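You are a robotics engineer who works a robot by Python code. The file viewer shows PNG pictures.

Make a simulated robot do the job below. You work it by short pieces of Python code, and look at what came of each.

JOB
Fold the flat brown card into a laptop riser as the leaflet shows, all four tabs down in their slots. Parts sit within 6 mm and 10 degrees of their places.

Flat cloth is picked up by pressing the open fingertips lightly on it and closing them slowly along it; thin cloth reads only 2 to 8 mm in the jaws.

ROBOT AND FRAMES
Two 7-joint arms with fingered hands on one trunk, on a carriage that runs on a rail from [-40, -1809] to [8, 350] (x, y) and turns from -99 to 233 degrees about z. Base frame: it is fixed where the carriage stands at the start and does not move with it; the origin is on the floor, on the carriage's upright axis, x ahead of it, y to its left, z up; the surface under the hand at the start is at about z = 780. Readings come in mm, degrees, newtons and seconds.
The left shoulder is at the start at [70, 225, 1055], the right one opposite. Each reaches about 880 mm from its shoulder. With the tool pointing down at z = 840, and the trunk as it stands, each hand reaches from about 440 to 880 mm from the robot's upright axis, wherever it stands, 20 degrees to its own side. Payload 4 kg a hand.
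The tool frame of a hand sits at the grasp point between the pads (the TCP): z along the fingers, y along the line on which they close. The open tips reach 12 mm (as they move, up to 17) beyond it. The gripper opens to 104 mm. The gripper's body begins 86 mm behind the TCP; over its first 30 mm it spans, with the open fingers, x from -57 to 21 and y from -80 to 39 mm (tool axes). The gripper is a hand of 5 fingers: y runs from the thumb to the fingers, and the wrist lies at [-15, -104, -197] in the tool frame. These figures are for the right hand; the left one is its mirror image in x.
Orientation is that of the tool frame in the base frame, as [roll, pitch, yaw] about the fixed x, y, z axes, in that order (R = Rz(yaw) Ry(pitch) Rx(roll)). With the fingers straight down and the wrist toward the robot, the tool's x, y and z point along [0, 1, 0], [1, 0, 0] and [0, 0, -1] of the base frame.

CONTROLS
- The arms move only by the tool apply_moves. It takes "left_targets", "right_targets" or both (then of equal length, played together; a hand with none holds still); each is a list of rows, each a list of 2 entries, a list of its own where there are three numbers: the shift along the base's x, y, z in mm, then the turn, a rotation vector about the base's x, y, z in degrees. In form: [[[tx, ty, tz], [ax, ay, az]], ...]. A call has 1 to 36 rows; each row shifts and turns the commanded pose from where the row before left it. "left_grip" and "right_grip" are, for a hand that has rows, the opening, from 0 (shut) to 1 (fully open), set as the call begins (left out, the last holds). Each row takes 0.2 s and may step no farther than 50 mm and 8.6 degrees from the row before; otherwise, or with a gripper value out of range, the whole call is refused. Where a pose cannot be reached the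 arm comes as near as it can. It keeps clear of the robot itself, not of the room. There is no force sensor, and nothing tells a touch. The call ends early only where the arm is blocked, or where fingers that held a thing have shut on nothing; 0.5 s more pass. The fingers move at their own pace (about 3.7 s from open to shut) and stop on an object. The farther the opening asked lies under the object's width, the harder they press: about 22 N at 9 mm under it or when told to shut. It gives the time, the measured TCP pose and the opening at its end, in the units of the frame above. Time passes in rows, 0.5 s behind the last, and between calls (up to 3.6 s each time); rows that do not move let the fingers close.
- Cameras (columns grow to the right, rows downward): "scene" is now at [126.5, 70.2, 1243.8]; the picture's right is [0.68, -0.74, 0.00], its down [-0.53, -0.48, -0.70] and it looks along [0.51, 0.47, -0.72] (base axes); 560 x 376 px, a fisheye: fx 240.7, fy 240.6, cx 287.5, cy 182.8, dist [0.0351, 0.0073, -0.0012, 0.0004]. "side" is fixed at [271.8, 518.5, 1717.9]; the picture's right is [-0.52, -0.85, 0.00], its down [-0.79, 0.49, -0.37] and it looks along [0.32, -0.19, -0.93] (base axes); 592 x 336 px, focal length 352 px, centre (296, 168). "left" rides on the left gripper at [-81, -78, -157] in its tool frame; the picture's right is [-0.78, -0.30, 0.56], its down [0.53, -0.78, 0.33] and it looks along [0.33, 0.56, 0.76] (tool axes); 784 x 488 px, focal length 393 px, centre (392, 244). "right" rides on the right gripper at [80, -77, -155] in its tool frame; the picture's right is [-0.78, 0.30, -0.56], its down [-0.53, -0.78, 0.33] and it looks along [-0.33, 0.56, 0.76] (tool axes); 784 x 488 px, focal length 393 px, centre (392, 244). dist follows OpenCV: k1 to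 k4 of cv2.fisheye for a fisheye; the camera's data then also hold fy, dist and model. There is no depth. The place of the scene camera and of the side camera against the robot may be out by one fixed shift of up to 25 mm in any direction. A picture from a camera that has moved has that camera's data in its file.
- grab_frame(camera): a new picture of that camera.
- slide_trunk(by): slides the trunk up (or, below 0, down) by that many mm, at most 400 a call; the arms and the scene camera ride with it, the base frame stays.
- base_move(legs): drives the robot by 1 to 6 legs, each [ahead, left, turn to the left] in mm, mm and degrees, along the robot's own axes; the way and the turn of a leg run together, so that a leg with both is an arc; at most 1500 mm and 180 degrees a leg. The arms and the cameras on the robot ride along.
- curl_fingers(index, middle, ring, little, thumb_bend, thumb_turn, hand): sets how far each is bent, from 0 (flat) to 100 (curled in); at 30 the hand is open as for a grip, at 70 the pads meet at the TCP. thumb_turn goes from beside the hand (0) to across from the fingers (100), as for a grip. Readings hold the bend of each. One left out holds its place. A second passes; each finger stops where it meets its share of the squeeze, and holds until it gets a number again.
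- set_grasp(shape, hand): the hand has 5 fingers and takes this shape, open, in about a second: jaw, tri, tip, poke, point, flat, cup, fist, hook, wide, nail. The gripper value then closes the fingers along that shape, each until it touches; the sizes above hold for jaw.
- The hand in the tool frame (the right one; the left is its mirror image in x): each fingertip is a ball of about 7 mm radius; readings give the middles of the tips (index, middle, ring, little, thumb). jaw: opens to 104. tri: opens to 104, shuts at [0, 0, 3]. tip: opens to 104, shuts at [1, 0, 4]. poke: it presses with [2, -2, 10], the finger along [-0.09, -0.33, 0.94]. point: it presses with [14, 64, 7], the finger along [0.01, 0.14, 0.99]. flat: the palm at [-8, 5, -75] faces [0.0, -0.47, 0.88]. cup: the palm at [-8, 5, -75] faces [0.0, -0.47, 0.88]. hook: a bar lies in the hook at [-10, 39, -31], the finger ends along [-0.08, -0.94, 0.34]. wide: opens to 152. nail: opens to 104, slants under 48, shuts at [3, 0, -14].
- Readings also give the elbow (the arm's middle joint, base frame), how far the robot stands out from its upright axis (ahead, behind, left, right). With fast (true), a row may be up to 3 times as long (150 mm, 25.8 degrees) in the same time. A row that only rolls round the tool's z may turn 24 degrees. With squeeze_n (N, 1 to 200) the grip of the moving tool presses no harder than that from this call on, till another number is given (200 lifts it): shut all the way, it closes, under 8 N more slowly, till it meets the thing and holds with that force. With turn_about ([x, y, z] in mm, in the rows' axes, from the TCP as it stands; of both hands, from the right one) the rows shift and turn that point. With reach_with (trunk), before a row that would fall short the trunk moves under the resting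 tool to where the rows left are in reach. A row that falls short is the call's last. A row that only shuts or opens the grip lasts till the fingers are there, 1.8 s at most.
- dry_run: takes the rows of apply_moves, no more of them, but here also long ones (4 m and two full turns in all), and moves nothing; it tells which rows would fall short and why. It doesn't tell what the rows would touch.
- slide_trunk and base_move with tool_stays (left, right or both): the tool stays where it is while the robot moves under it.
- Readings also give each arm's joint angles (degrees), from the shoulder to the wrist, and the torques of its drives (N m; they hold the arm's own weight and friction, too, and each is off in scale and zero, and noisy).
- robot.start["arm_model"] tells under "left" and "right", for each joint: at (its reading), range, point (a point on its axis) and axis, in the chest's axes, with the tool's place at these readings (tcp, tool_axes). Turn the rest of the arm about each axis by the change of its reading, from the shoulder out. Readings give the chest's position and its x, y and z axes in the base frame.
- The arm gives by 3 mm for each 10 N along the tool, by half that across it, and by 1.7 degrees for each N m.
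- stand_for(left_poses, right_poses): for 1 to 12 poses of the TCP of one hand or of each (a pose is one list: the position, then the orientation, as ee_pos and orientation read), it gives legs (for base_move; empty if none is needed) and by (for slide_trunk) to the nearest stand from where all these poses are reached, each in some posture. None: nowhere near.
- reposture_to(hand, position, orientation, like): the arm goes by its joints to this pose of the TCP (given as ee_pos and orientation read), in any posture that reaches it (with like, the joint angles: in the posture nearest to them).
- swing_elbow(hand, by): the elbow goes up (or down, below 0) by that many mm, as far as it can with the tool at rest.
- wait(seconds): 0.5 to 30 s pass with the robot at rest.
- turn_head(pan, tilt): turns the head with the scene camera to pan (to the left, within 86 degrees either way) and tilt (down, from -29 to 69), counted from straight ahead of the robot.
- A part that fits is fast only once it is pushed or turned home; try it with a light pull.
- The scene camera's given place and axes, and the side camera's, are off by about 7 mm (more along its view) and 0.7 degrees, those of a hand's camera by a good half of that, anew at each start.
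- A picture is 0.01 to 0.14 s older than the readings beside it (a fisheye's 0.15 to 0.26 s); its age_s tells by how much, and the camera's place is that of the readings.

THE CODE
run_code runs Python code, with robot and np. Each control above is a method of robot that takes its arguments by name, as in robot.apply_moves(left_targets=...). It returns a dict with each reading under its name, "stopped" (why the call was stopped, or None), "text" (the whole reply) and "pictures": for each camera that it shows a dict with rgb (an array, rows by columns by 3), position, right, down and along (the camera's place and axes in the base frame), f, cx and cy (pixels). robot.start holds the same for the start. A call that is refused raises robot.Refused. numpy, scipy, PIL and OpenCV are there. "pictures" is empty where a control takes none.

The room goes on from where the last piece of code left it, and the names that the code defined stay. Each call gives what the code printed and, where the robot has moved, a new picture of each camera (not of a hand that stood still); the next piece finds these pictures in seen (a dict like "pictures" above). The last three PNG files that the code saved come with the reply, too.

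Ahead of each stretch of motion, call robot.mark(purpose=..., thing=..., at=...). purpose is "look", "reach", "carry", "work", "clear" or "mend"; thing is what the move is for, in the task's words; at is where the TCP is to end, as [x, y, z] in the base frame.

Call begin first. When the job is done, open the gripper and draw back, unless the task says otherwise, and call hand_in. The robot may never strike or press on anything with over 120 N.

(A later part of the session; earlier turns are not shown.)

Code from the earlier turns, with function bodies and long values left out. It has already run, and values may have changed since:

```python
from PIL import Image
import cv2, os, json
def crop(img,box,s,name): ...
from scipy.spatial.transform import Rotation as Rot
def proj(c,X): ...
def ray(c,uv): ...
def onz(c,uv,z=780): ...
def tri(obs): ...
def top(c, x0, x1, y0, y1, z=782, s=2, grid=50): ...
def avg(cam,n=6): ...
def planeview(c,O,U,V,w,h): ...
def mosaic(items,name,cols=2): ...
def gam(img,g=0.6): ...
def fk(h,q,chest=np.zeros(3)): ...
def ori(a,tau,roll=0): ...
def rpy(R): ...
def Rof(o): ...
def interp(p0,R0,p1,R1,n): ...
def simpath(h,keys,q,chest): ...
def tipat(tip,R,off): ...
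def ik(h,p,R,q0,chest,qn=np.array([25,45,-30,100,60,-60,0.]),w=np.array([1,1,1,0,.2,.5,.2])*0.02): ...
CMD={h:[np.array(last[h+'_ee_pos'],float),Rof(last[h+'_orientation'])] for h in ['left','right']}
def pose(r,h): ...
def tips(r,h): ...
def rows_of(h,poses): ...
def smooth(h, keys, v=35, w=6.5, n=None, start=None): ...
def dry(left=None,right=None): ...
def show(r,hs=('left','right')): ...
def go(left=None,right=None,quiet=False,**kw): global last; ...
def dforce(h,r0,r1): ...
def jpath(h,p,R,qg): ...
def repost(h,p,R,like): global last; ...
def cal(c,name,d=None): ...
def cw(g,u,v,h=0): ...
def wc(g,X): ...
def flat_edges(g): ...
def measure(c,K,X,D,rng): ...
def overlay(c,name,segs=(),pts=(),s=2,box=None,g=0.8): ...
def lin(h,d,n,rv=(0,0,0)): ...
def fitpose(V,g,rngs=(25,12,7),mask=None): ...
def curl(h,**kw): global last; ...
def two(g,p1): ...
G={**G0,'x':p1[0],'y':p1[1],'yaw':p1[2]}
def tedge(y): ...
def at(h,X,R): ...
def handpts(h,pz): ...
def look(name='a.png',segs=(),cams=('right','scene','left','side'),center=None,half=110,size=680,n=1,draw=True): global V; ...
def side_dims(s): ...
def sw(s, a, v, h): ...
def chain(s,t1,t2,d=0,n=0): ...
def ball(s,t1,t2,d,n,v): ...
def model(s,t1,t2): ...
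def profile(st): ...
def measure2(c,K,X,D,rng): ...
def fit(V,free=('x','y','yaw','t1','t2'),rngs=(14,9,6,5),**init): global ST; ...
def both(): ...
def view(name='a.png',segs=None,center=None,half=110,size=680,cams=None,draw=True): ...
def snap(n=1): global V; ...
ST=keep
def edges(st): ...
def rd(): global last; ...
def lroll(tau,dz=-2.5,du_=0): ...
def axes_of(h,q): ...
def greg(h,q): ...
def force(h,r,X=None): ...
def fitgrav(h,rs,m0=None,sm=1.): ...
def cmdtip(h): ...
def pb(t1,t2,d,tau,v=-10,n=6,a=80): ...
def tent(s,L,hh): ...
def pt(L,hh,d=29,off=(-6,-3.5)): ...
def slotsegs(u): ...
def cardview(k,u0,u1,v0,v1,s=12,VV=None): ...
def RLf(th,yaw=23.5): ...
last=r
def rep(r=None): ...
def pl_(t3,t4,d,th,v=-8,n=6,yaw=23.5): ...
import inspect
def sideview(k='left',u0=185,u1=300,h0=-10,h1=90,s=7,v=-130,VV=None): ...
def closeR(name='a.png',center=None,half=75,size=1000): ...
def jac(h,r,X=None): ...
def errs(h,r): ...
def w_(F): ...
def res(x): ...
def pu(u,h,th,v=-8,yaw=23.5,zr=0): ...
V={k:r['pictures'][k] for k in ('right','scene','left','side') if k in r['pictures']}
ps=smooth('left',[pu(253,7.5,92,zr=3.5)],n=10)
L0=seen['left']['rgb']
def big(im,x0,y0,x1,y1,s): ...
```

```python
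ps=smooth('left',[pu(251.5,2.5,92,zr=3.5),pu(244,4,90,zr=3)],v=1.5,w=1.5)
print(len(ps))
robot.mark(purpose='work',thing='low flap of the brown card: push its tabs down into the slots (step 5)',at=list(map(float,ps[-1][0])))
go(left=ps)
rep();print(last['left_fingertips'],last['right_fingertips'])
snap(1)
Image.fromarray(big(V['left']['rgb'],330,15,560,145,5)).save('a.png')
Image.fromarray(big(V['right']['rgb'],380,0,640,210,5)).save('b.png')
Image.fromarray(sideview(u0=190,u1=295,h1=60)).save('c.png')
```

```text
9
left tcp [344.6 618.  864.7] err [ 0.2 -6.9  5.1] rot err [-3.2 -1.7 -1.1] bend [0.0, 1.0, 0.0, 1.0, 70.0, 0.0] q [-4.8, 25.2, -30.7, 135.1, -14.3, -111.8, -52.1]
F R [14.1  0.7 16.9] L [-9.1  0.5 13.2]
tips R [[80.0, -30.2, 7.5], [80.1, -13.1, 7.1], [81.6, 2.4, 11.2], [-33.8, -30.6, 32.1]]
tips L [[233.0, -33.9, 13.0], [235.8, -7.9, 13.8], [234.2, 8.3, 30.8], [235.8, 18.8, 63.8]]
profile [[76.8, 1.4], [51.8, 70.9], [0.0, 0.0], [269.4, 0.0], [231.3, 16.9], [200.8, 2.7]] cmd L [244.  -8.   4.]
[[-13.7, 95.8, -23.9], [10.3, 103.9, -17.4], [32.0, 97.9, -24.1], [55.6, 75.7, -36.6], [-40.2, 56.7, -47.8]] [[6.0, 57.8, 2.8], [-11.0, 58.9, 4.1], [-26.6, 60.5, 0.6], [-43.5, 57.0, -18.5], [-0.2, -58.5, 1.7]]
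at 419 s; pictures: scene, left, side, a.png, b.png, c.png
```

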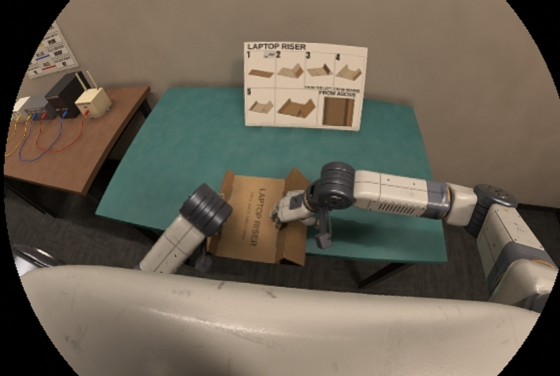

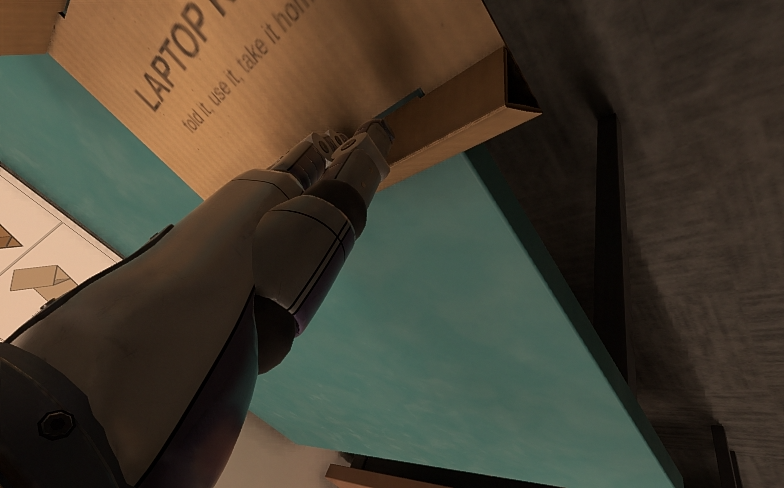

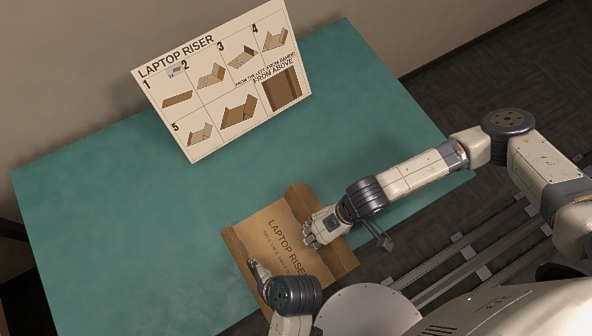

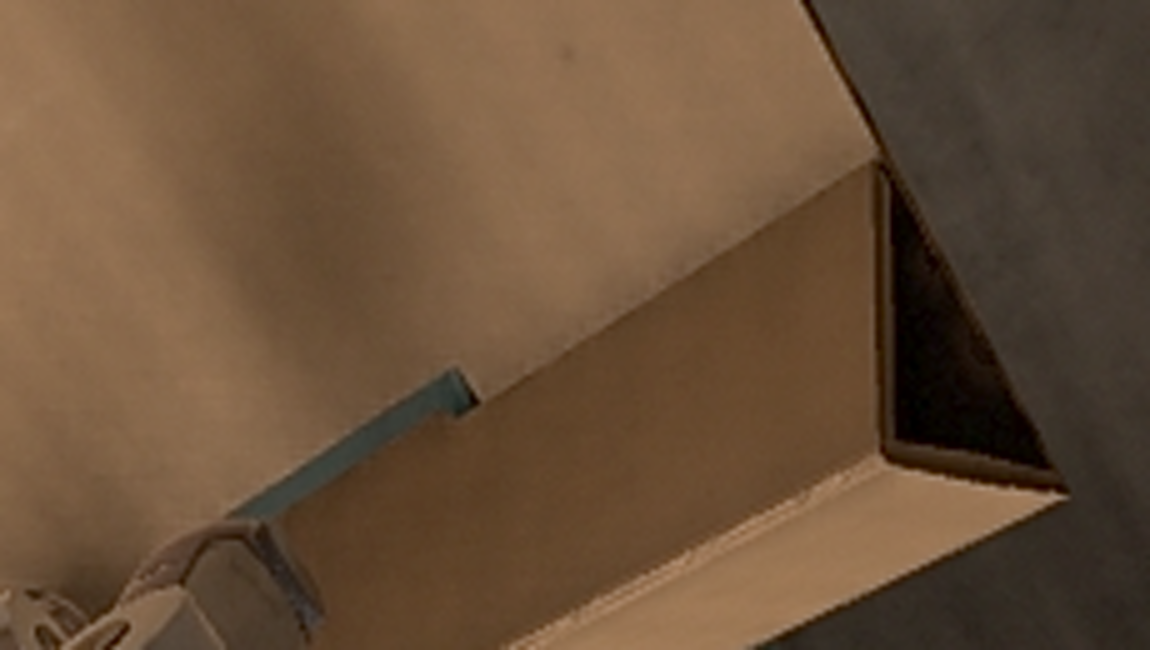

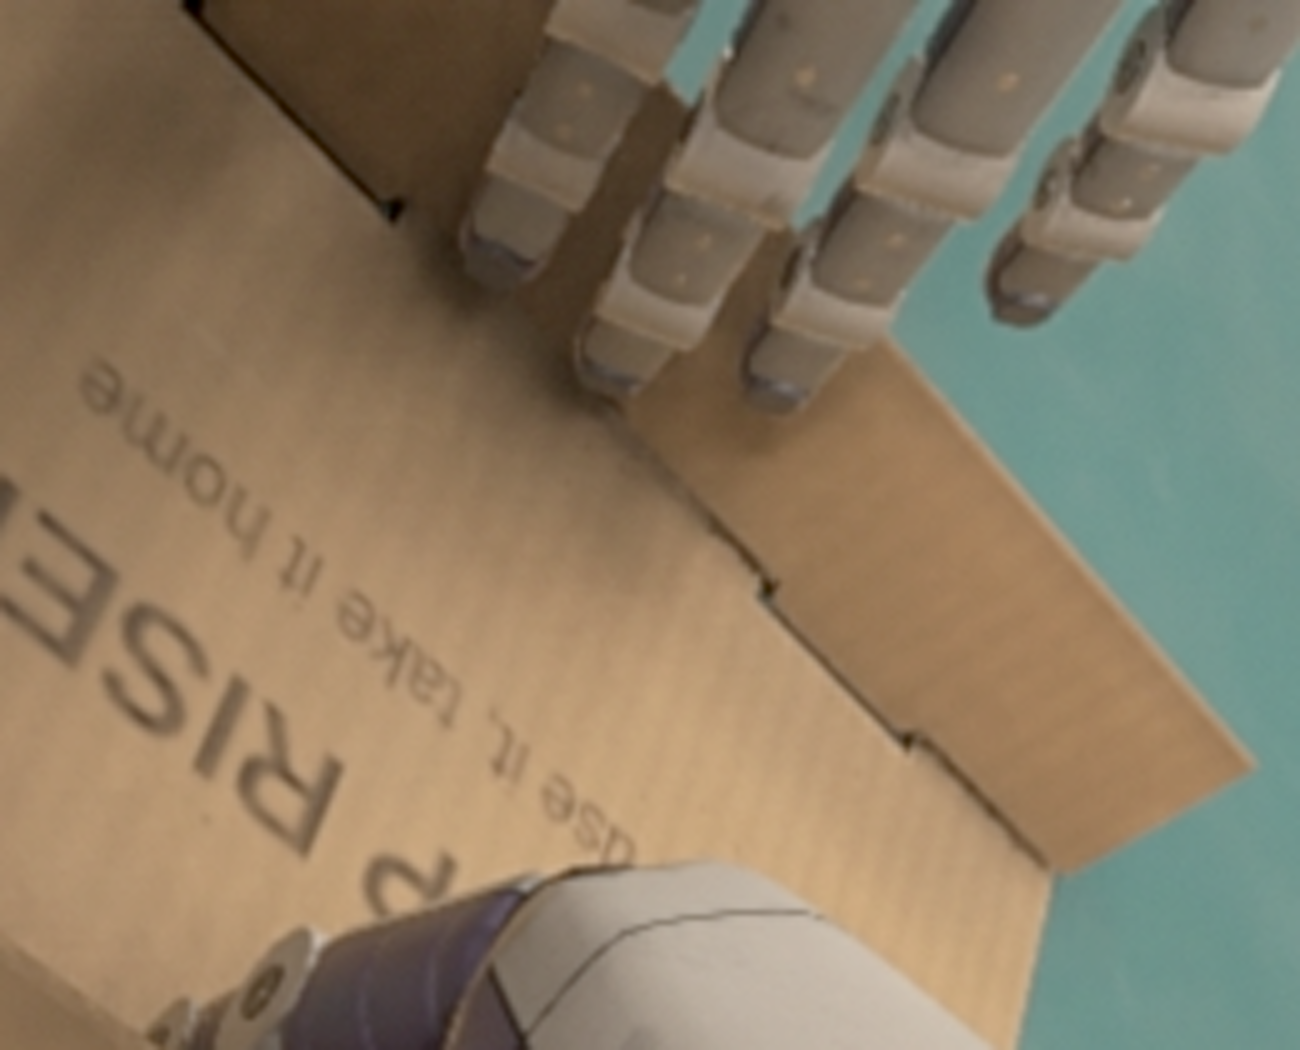

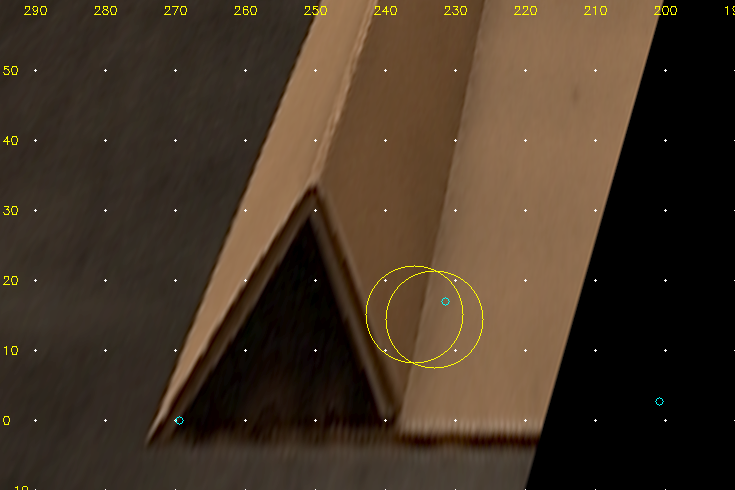

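```python
ST.update(t3=126,t4=125)
fit(V,free=('x','y','yaw'),rngs=(6,4))
G0={**G,'x':473.4,'y':319.75,'yaw':-5.5}
def moved(h,Ga,Gb,dz=0):
    p,R=CMD[h];q=wc(Ga,p);return cw(Gb,*q)+[0,0,dz],Rot.from_rotvec([0,0,Gb['yaw']-Ga['yaw']],degrees=True).as_matrix()@R
def between(f): return {**G,**{k:G[k]+f*(G0[k]-G[k]) for k in('x','y','yaw')}}
pl=smooth('left',[moved('left',G,G0)],n=14)
pr=smooth('right',[moved('right',G,G0)],n=14)
pr=[(p+[0,0,min(4,2*(i+1))],R) for i,(p,R) in enumerate(pr)]
pl=[(p+[0,0,min(1.5,.75*(i+1))],R) for i,(p,R) in enumerate(pl)]
t=dry(left=pl,right=pr)
```

```text
{'x': 400.7, 'y': 315.6, 'yaw': 0.6, 't1': 126.1, 't2': 124.1, 't3': 126, 't4': 125, 'lift': 0} {'right': 63, 'scene': 88, 'left': 27, 'side': 104} med 0.47
every row is in reach
left fingertips at the last pose, as now bent (base frame): [[464.0, 564.0, 789.0], [490.0, 564.0, 789.0], [505.0, 563.0, 805.0], [516.0, 563.0, 838.0], [421.0, 566.0, 820.0]]
right fingertips at the last pose, as now bent (base frame): [[449.0, 390.0, 781.0], [466.0, 389.0, 781.0], [482.0, 389.0, 785.0], [497.0, 389.0, 805.0], [437.0, 279.0, 812.0]]
at 421 s; pictures: scene, left, side
```

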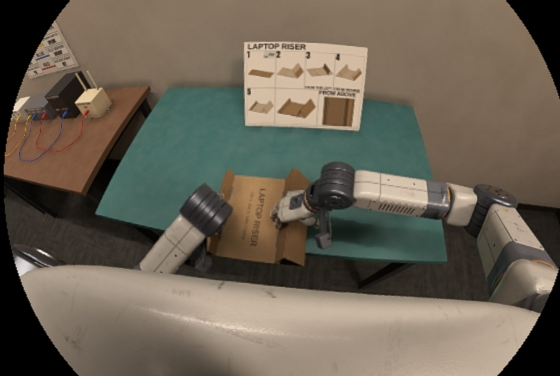

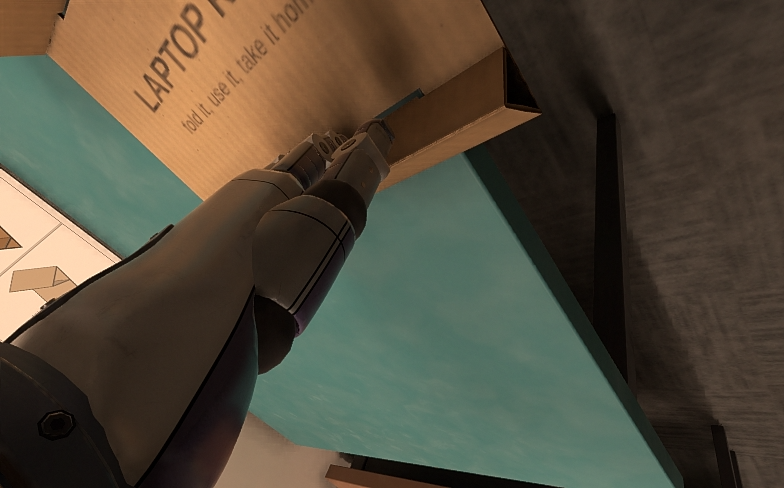

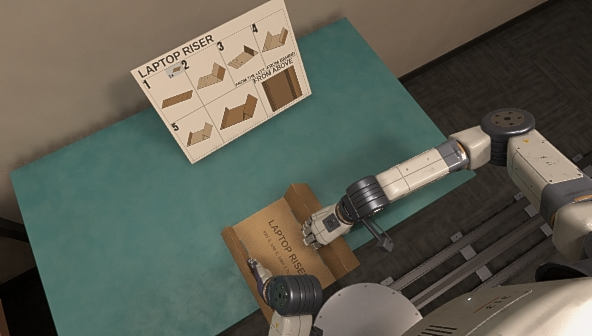

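```python
robot.mark(purpose='carry',thing='folded laptop riser: slide it back fully onto the table',at=list(map(float,pr[-1][0])))
go(left=pl,right=pr)
snap(1);snap(1)
fit(V,free=('x','y','yaw'),rngs=(16,10,6,4),x=468,y=319.7,yaw=-5.5)
rep()
view(center=cw(G,150,-20,20),half=190)
Image.fromarray(big(V['left']['rgb'],330,15,560,145,5)).save('b.png')
Image.fromarray(big(V['right']['rgb'],380,0,640,210,5)).save('c.png')
```

```text
left tcp [446.9 624.8 863.7] err [-3.2 -8.5  2.6] rot err [-2.7 -0.2 -1.2] bend [0.0, 0.0, 0.0, 1.0, 70.0, 0.0] q [8.8, 23.7, -28.1, 120.5, -5.4, -106.2, -60.9]
right tcp [444.8 344.3 806.7] err [-1.5  8.5  8.5] rot err [ 2.2 -0.5  1. ] bend [32.0, 30.0, 30.0, 30.0, 34.0, 97.0] q [57.0, 26.2, -86.7, 99.9, 59.2, -59.5, -8.4]
{'x': 472.0, 'y': 319.4, 'yaw': -5.2, 't1': 126.1, 't2': 124.1, 't3': 126, 't4': 125, 'lift': 0} {'right': 52, 'scene': 81, 'left': 30, 'side': 104} med 0.52
F R [10.5 -2.  11.5] L [-11.5  -2.    5.3]
tips R [[77.6, -32.1, 7.1], [78.3, -14.9, 7.1], [80.0, 0.6, 11.0], [-35.0, -32.4, 34.6]]
tips L [[232.4, -31.4, 11.7], [232.7, -6.6, 9.9], [233.3, 8.3, 27.8], [234.5, 19.6, 60.6]]
profile [[76.8, 1.4], [51.8, 70.9], [0.0, 0.0], [269.4, 0.0], [244.9, 33.7], [233.9, 1.8]] cmd L [244.8  -4.2   5.5]
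at 429 s; pictures: scene, right, left, side, a.png, b.png, c.png
```

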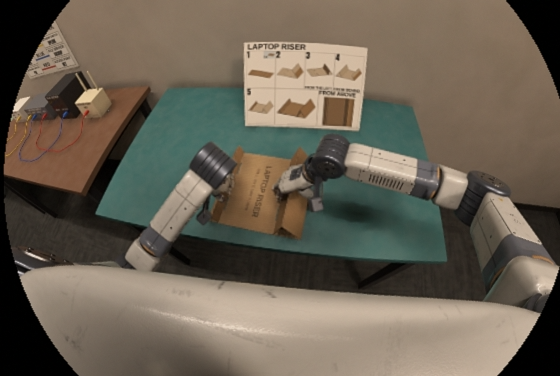

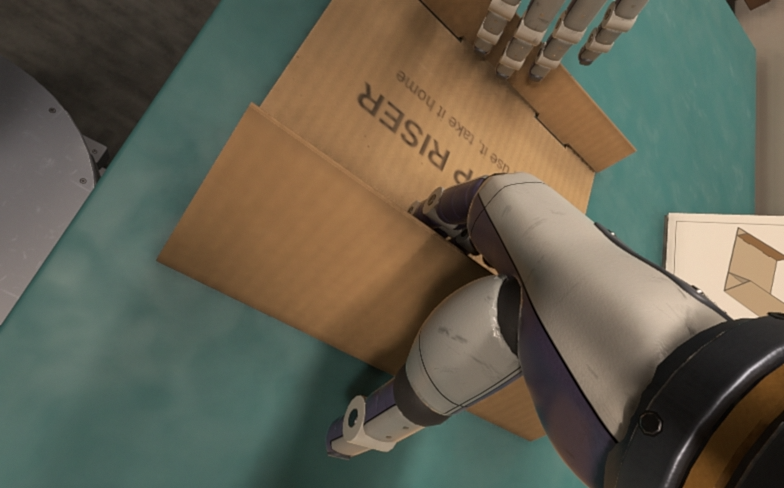

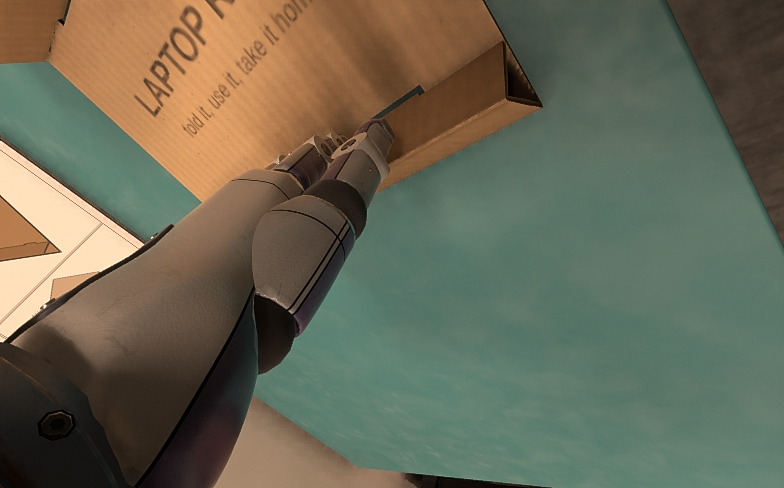

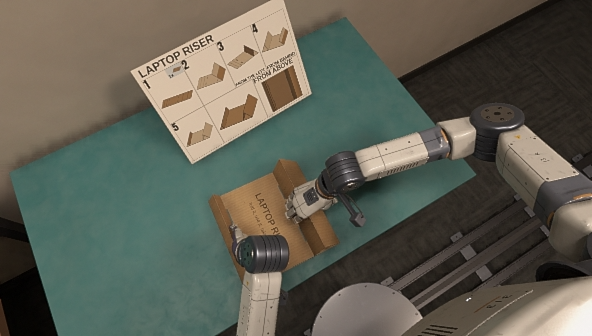

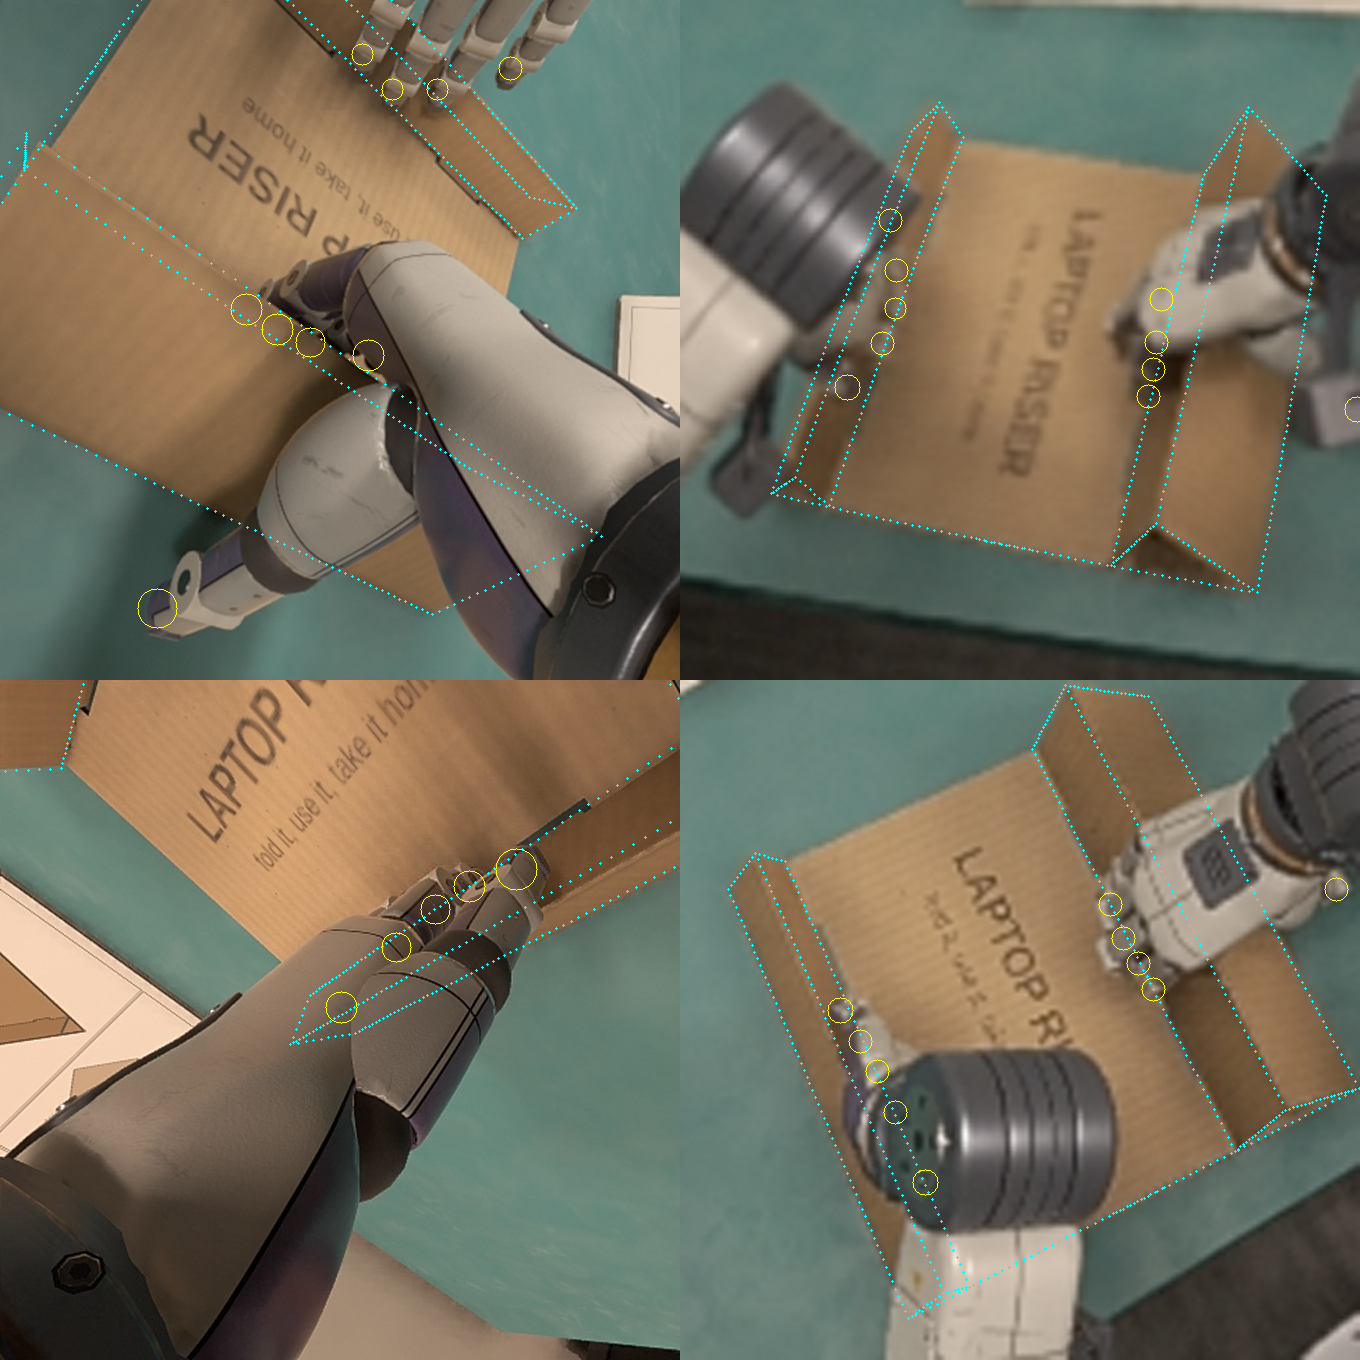

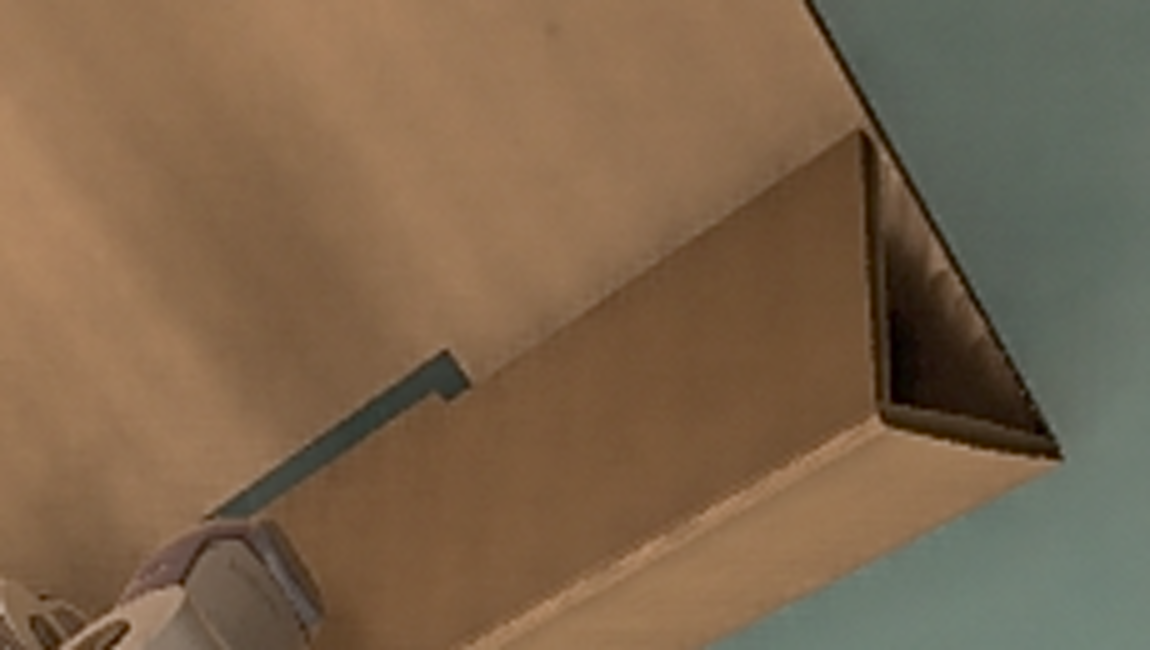

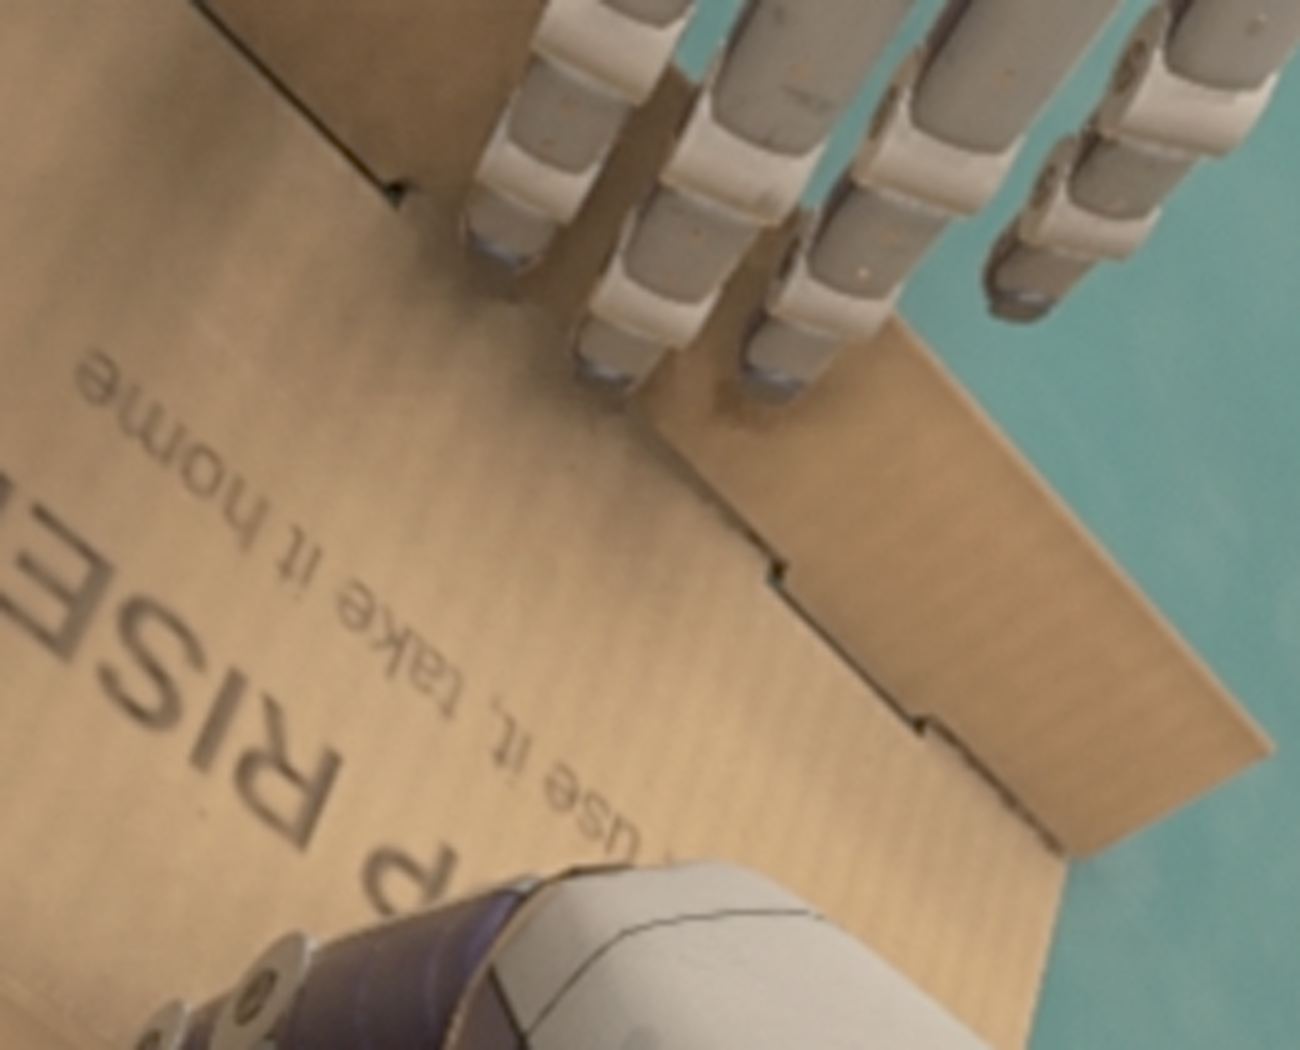

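```python
ps=smooth('left',[pu(229,13,87,v=-4,zr=2),pu(231,35,79,v=0,zr=1),pu(240,48,73,v=4),pu(248,42.5,70,v=6)],v=8,w=3)
print(len(ps))
robot.mark(purpose='reach',thing='ridge of the low fold, to press its tabs home',at=list(map(float,ps[-1][0])))
go(left=ps)
snap(1);snap(2)
fit(V,free=('x','y','yaw'),rngs=(8,5,4))
rep()
VB=dict(V)
Image.fromarray(sideview(u0=190,u1=295,h1=60)).save('a.png')
Image.fromarray(big(V['left']['rgb'],330,15,560,175,5)).save('b.png')
Image.fromarray(big(V['right']['rgb'],380,0,640,210,5)).save('c.png')
```

```text
11
left tcp [465.1 657.  869.8] err [-0.1 -0.7 -0.8] rot err [-0.3 -0.2 -0.3] bend [0.0, 0.0, 0.0, 1.0, 70.0, 0.0] q [7.1, 24.8, -8.8, 120.6, 17.5, -101.6, -68.1]
{'x': 474.8, 'y': 311.9, 'yaw': -4.2, 't1': 126.1, 't2': 124.1, 't3': 126, 't4': 125, 'lift': 0} {'right': 60, 'scene': 83, 'left': 26, 'side': 141} med 0.50
F R [ 1.6 -0.7 15. ] L [ 0.7 -0.3  0.2]
tips R [[78.9, -31.3, 8.5], [82.4, -13.1, 8.5], [83.6, 2.5, 12.5], [-30.3, -34.1, 36.2]]
tips L [[255.9, -18.4, 41.3], [254.3, 7.8, 40.5], [259.6, 22.8, 57.4], [270.1, 34.4, 88.4]]
profile [[76.8, 1.4], [51.8, 70.9], [0.0, 0.0], [269.4, 0.0], [244.9, 33.7], [233.9, 1.8]] cmd L [255.1   7.2  42.5]
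at 439 s; pictures: scene, left, side, a.png, b.png, c.png
```

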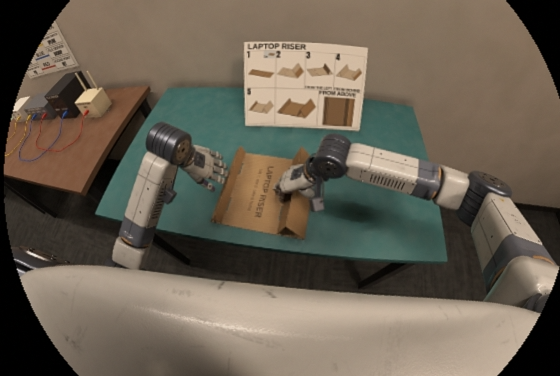

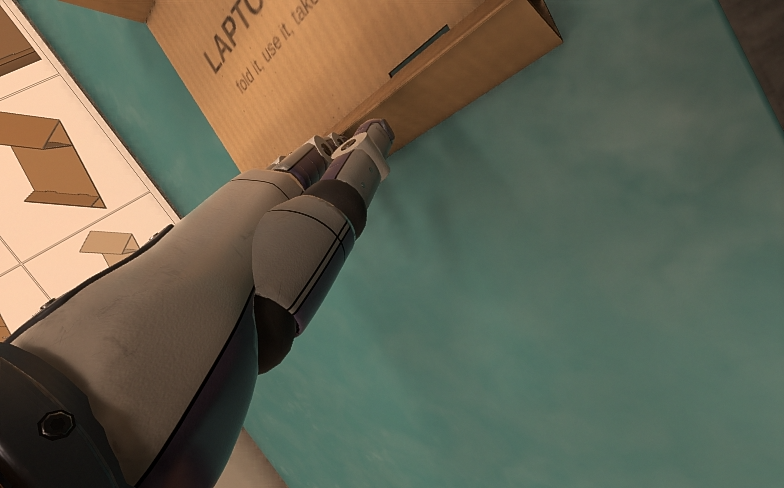

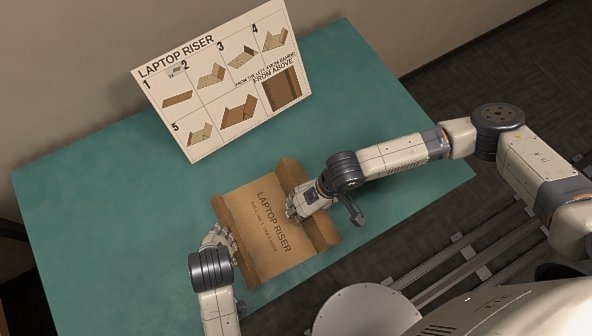

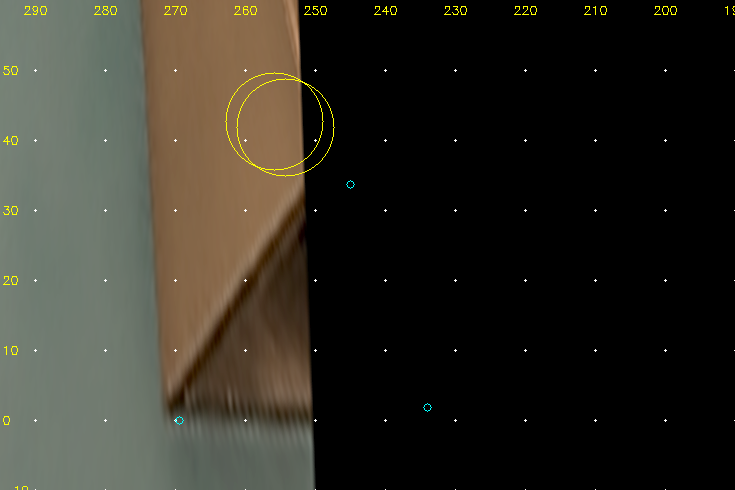

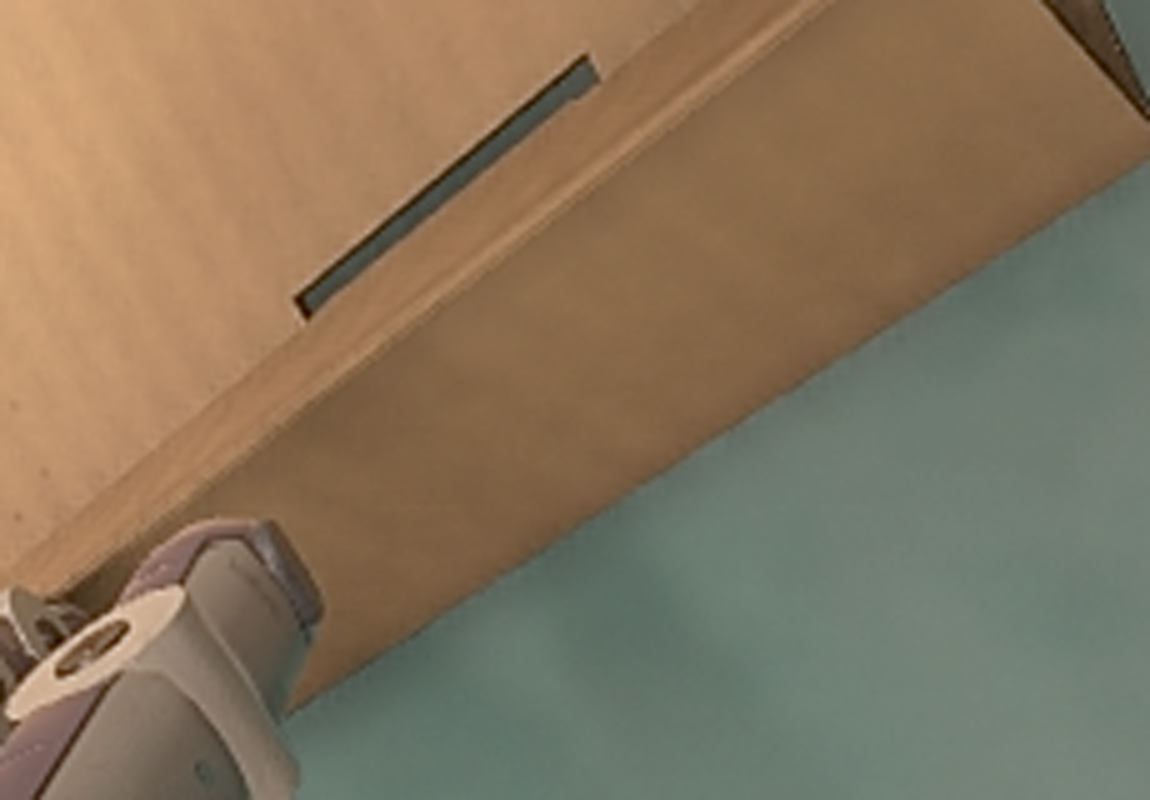

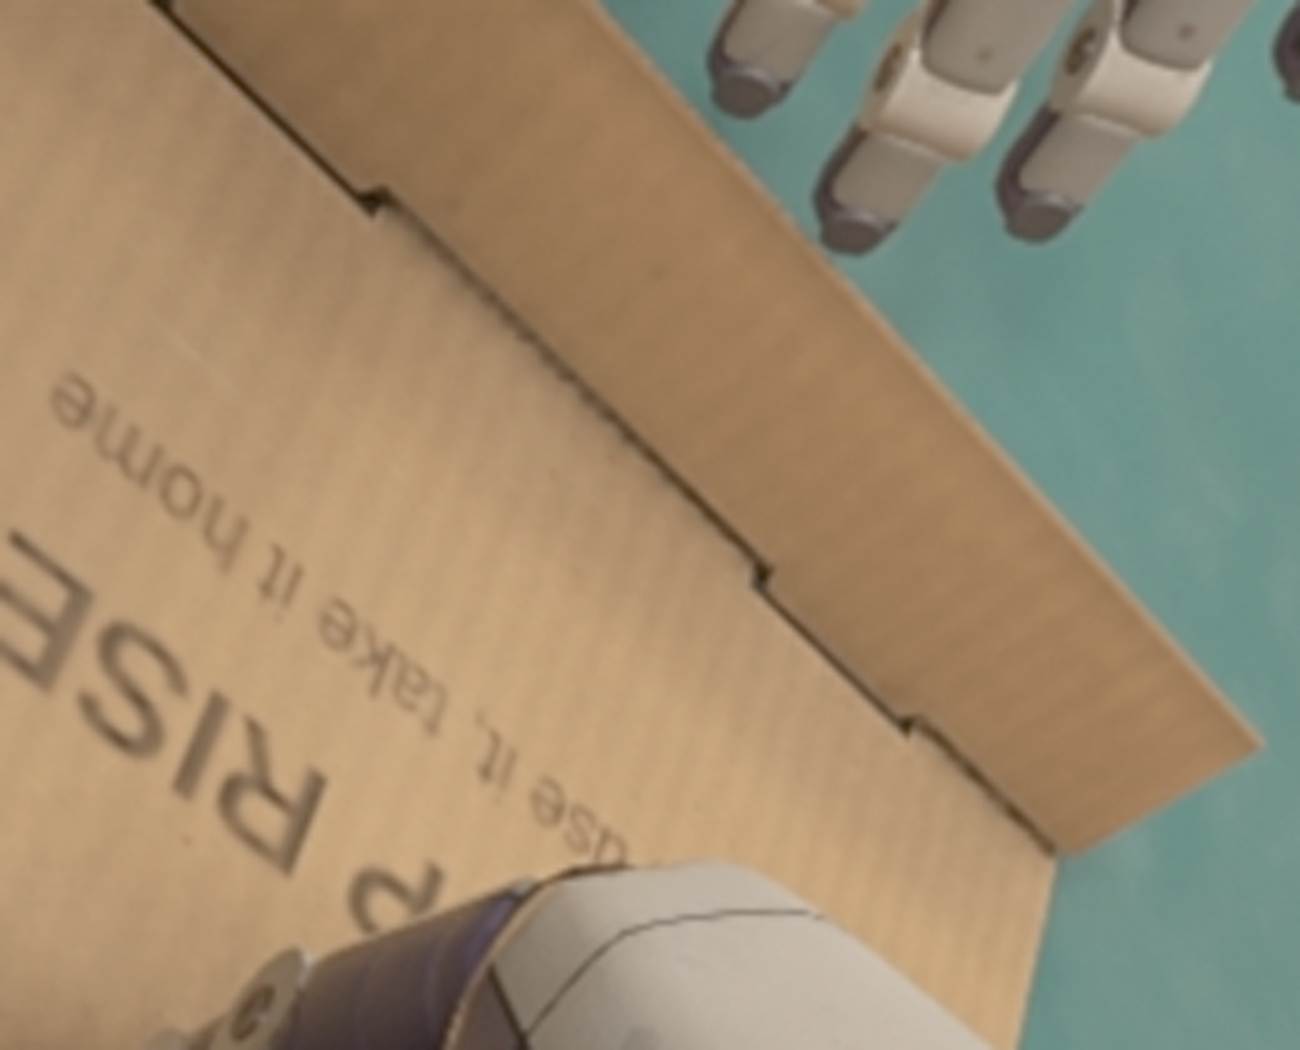

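```python
ps=smooth('left',[pu(247.5,43,70,v=8),pu(247.5,39,70,v=8),pu(252,29,70,v=8)],v=3.5,w=3)
print(len(ps))
robot.mark(purpose='work',thing='low tabs: press them home in their slots',at=list(map(float,ps[-1][0])))
go(left=ps)
rep()
snap(1)
Image.fromarray(big(V['left']['rgb'],330,15,560,175,5)).save('b.png')
Image.fromarray(big(V['right']['rgb'],380,0,640,210,5)).save('c.png')
```

```text
9
left tcp [463.6 651.8 863.3] err [-0.5 -2.1  6.2] rot err [-1.9 -1.  -0.5] bend [0.0, 0.0, 0.0, 1.0, 70.0, 0.0] q [5.8, 24.3, -8.4, 120.5, 17.8, -99.3, -67.2]
F R [-0.2  0.  14. ] L [ 0.6 -2.2 13.4]
tips R [[82.0, -31.1, 8.2], [81.7, -13.8, 8.8], [81.2, 1.6, 12.1], [-32.6, -35.1, 35.9]]
tips L [[247.9, -16.2, 38.5], [247.0, 8.7, 38.5], [254.4, 23.3, 54.1], [265.9, 34.3, 85.0]]
profile [[76.8, 1.4], [51.8, 70.9], [0.0, 0.0], [269.4, 0.0], [244.9, 33.7], [233.9, 1.8]] cmd L [252.   8.  29.]
at 445 s; pictures: scene, right, left, side, b.png, c.png
```

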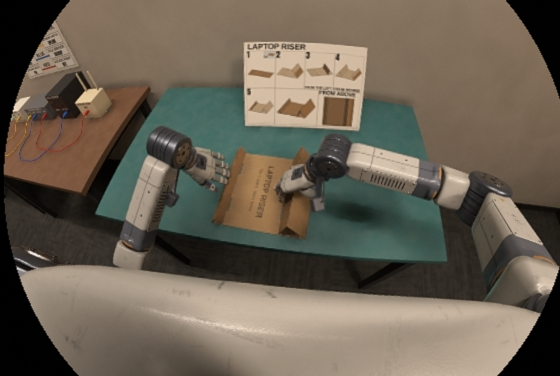

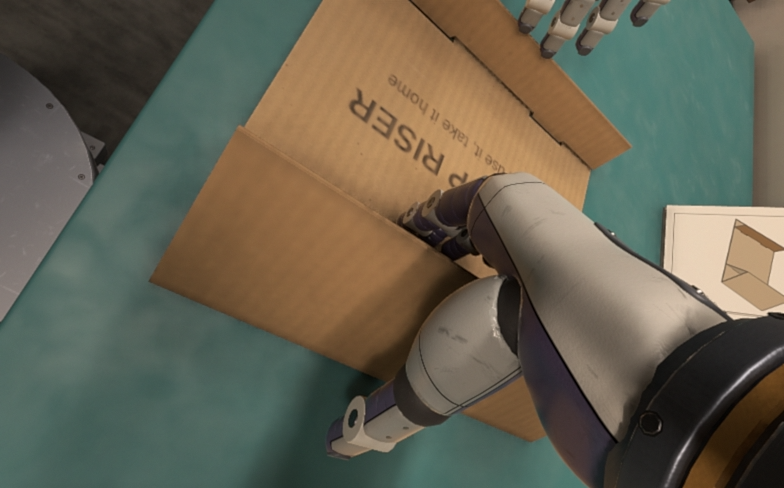

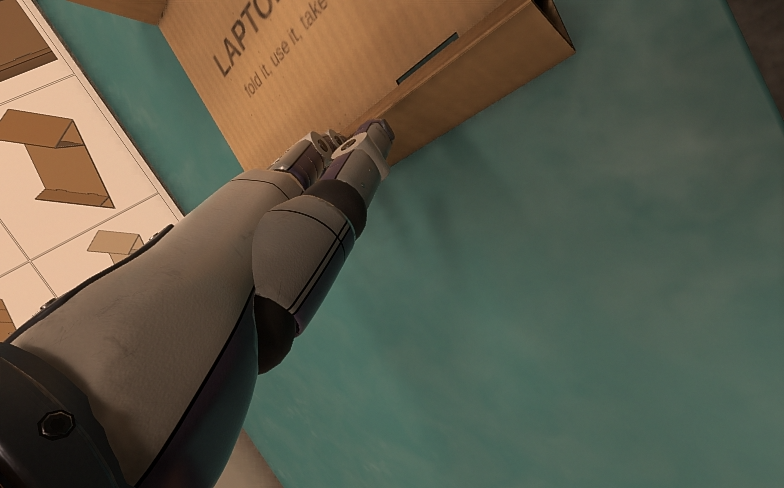

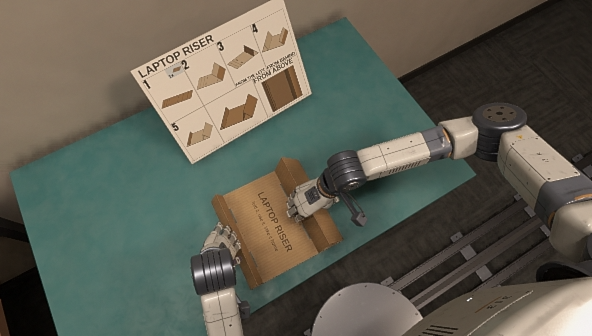

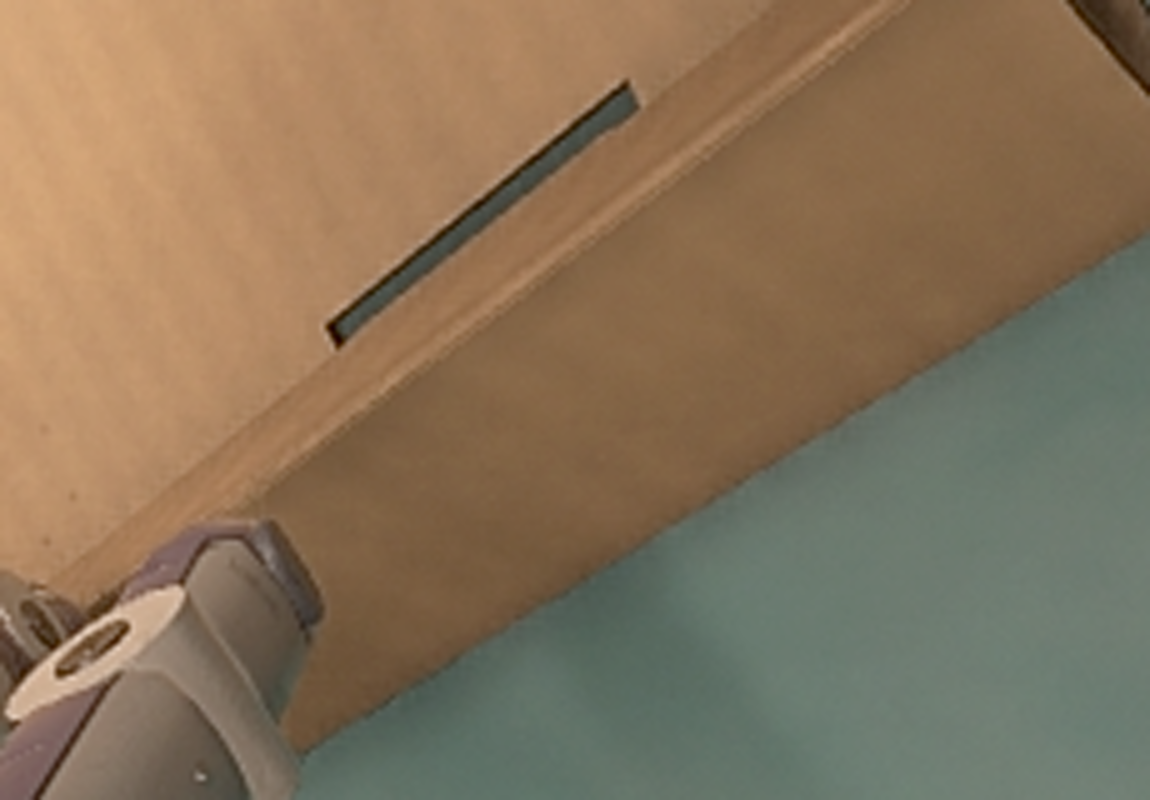

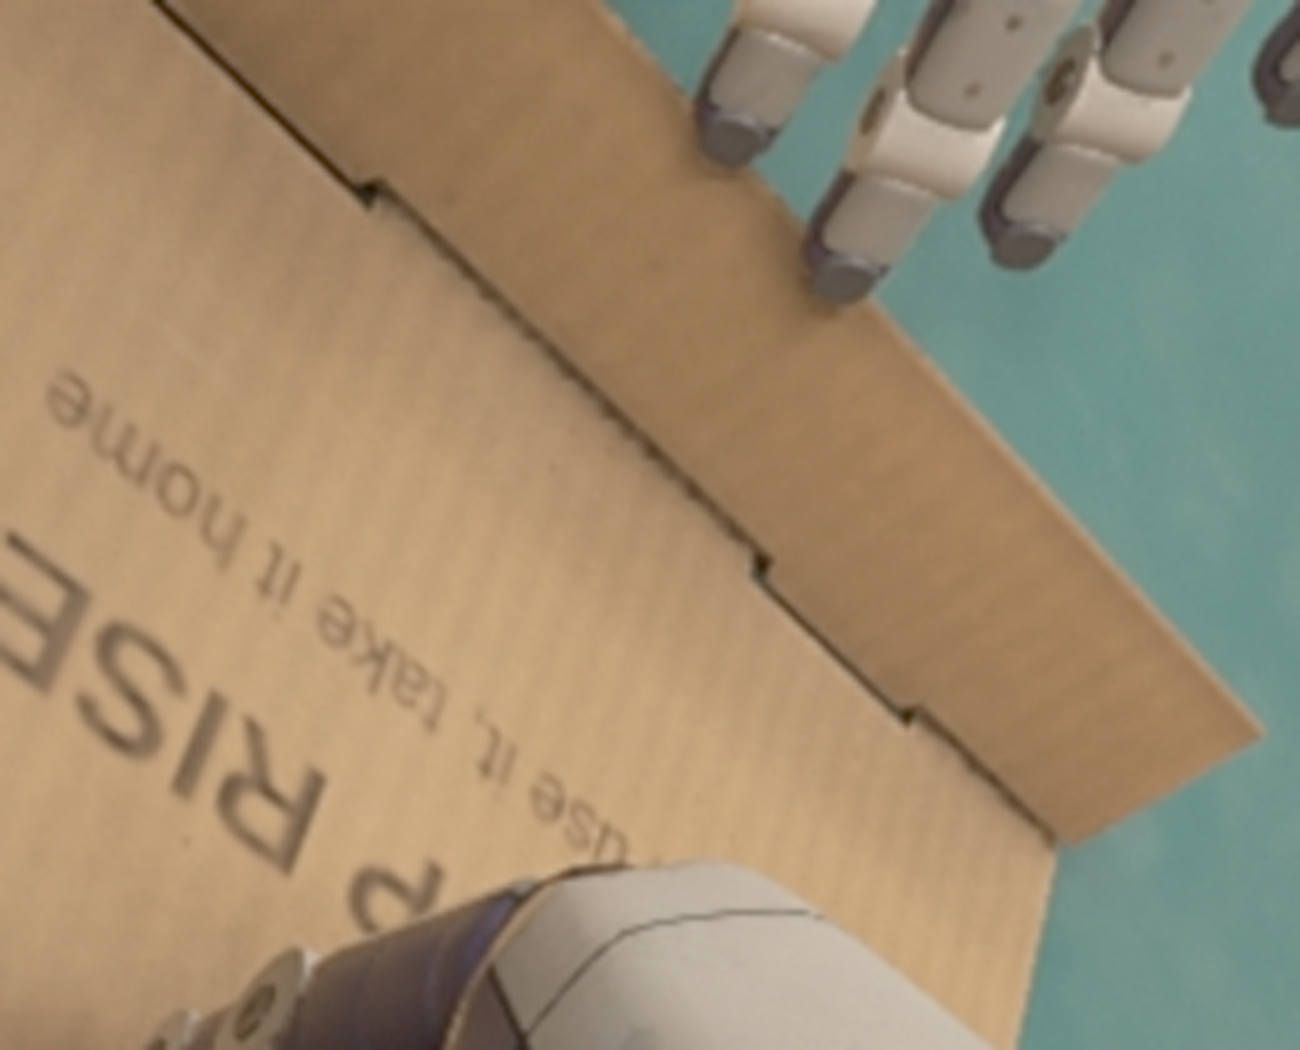

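```python
snap(4)
a=cardview('right',220,250,-100,-30,14);b=cardview('left',220,250,-100,-30,14);c=cardview('right',220,250,30,100,14)
Image.fromarray(np.hstack([a,b,c])).save('a.png')
```

```text
right camera at [  -9.2 -122.3  196. ]
left camera at [ 278.1 -167.   205.7]
right camera at [  -9.2 -122.3  196. ]
at 454 s; pictures: a.png
```

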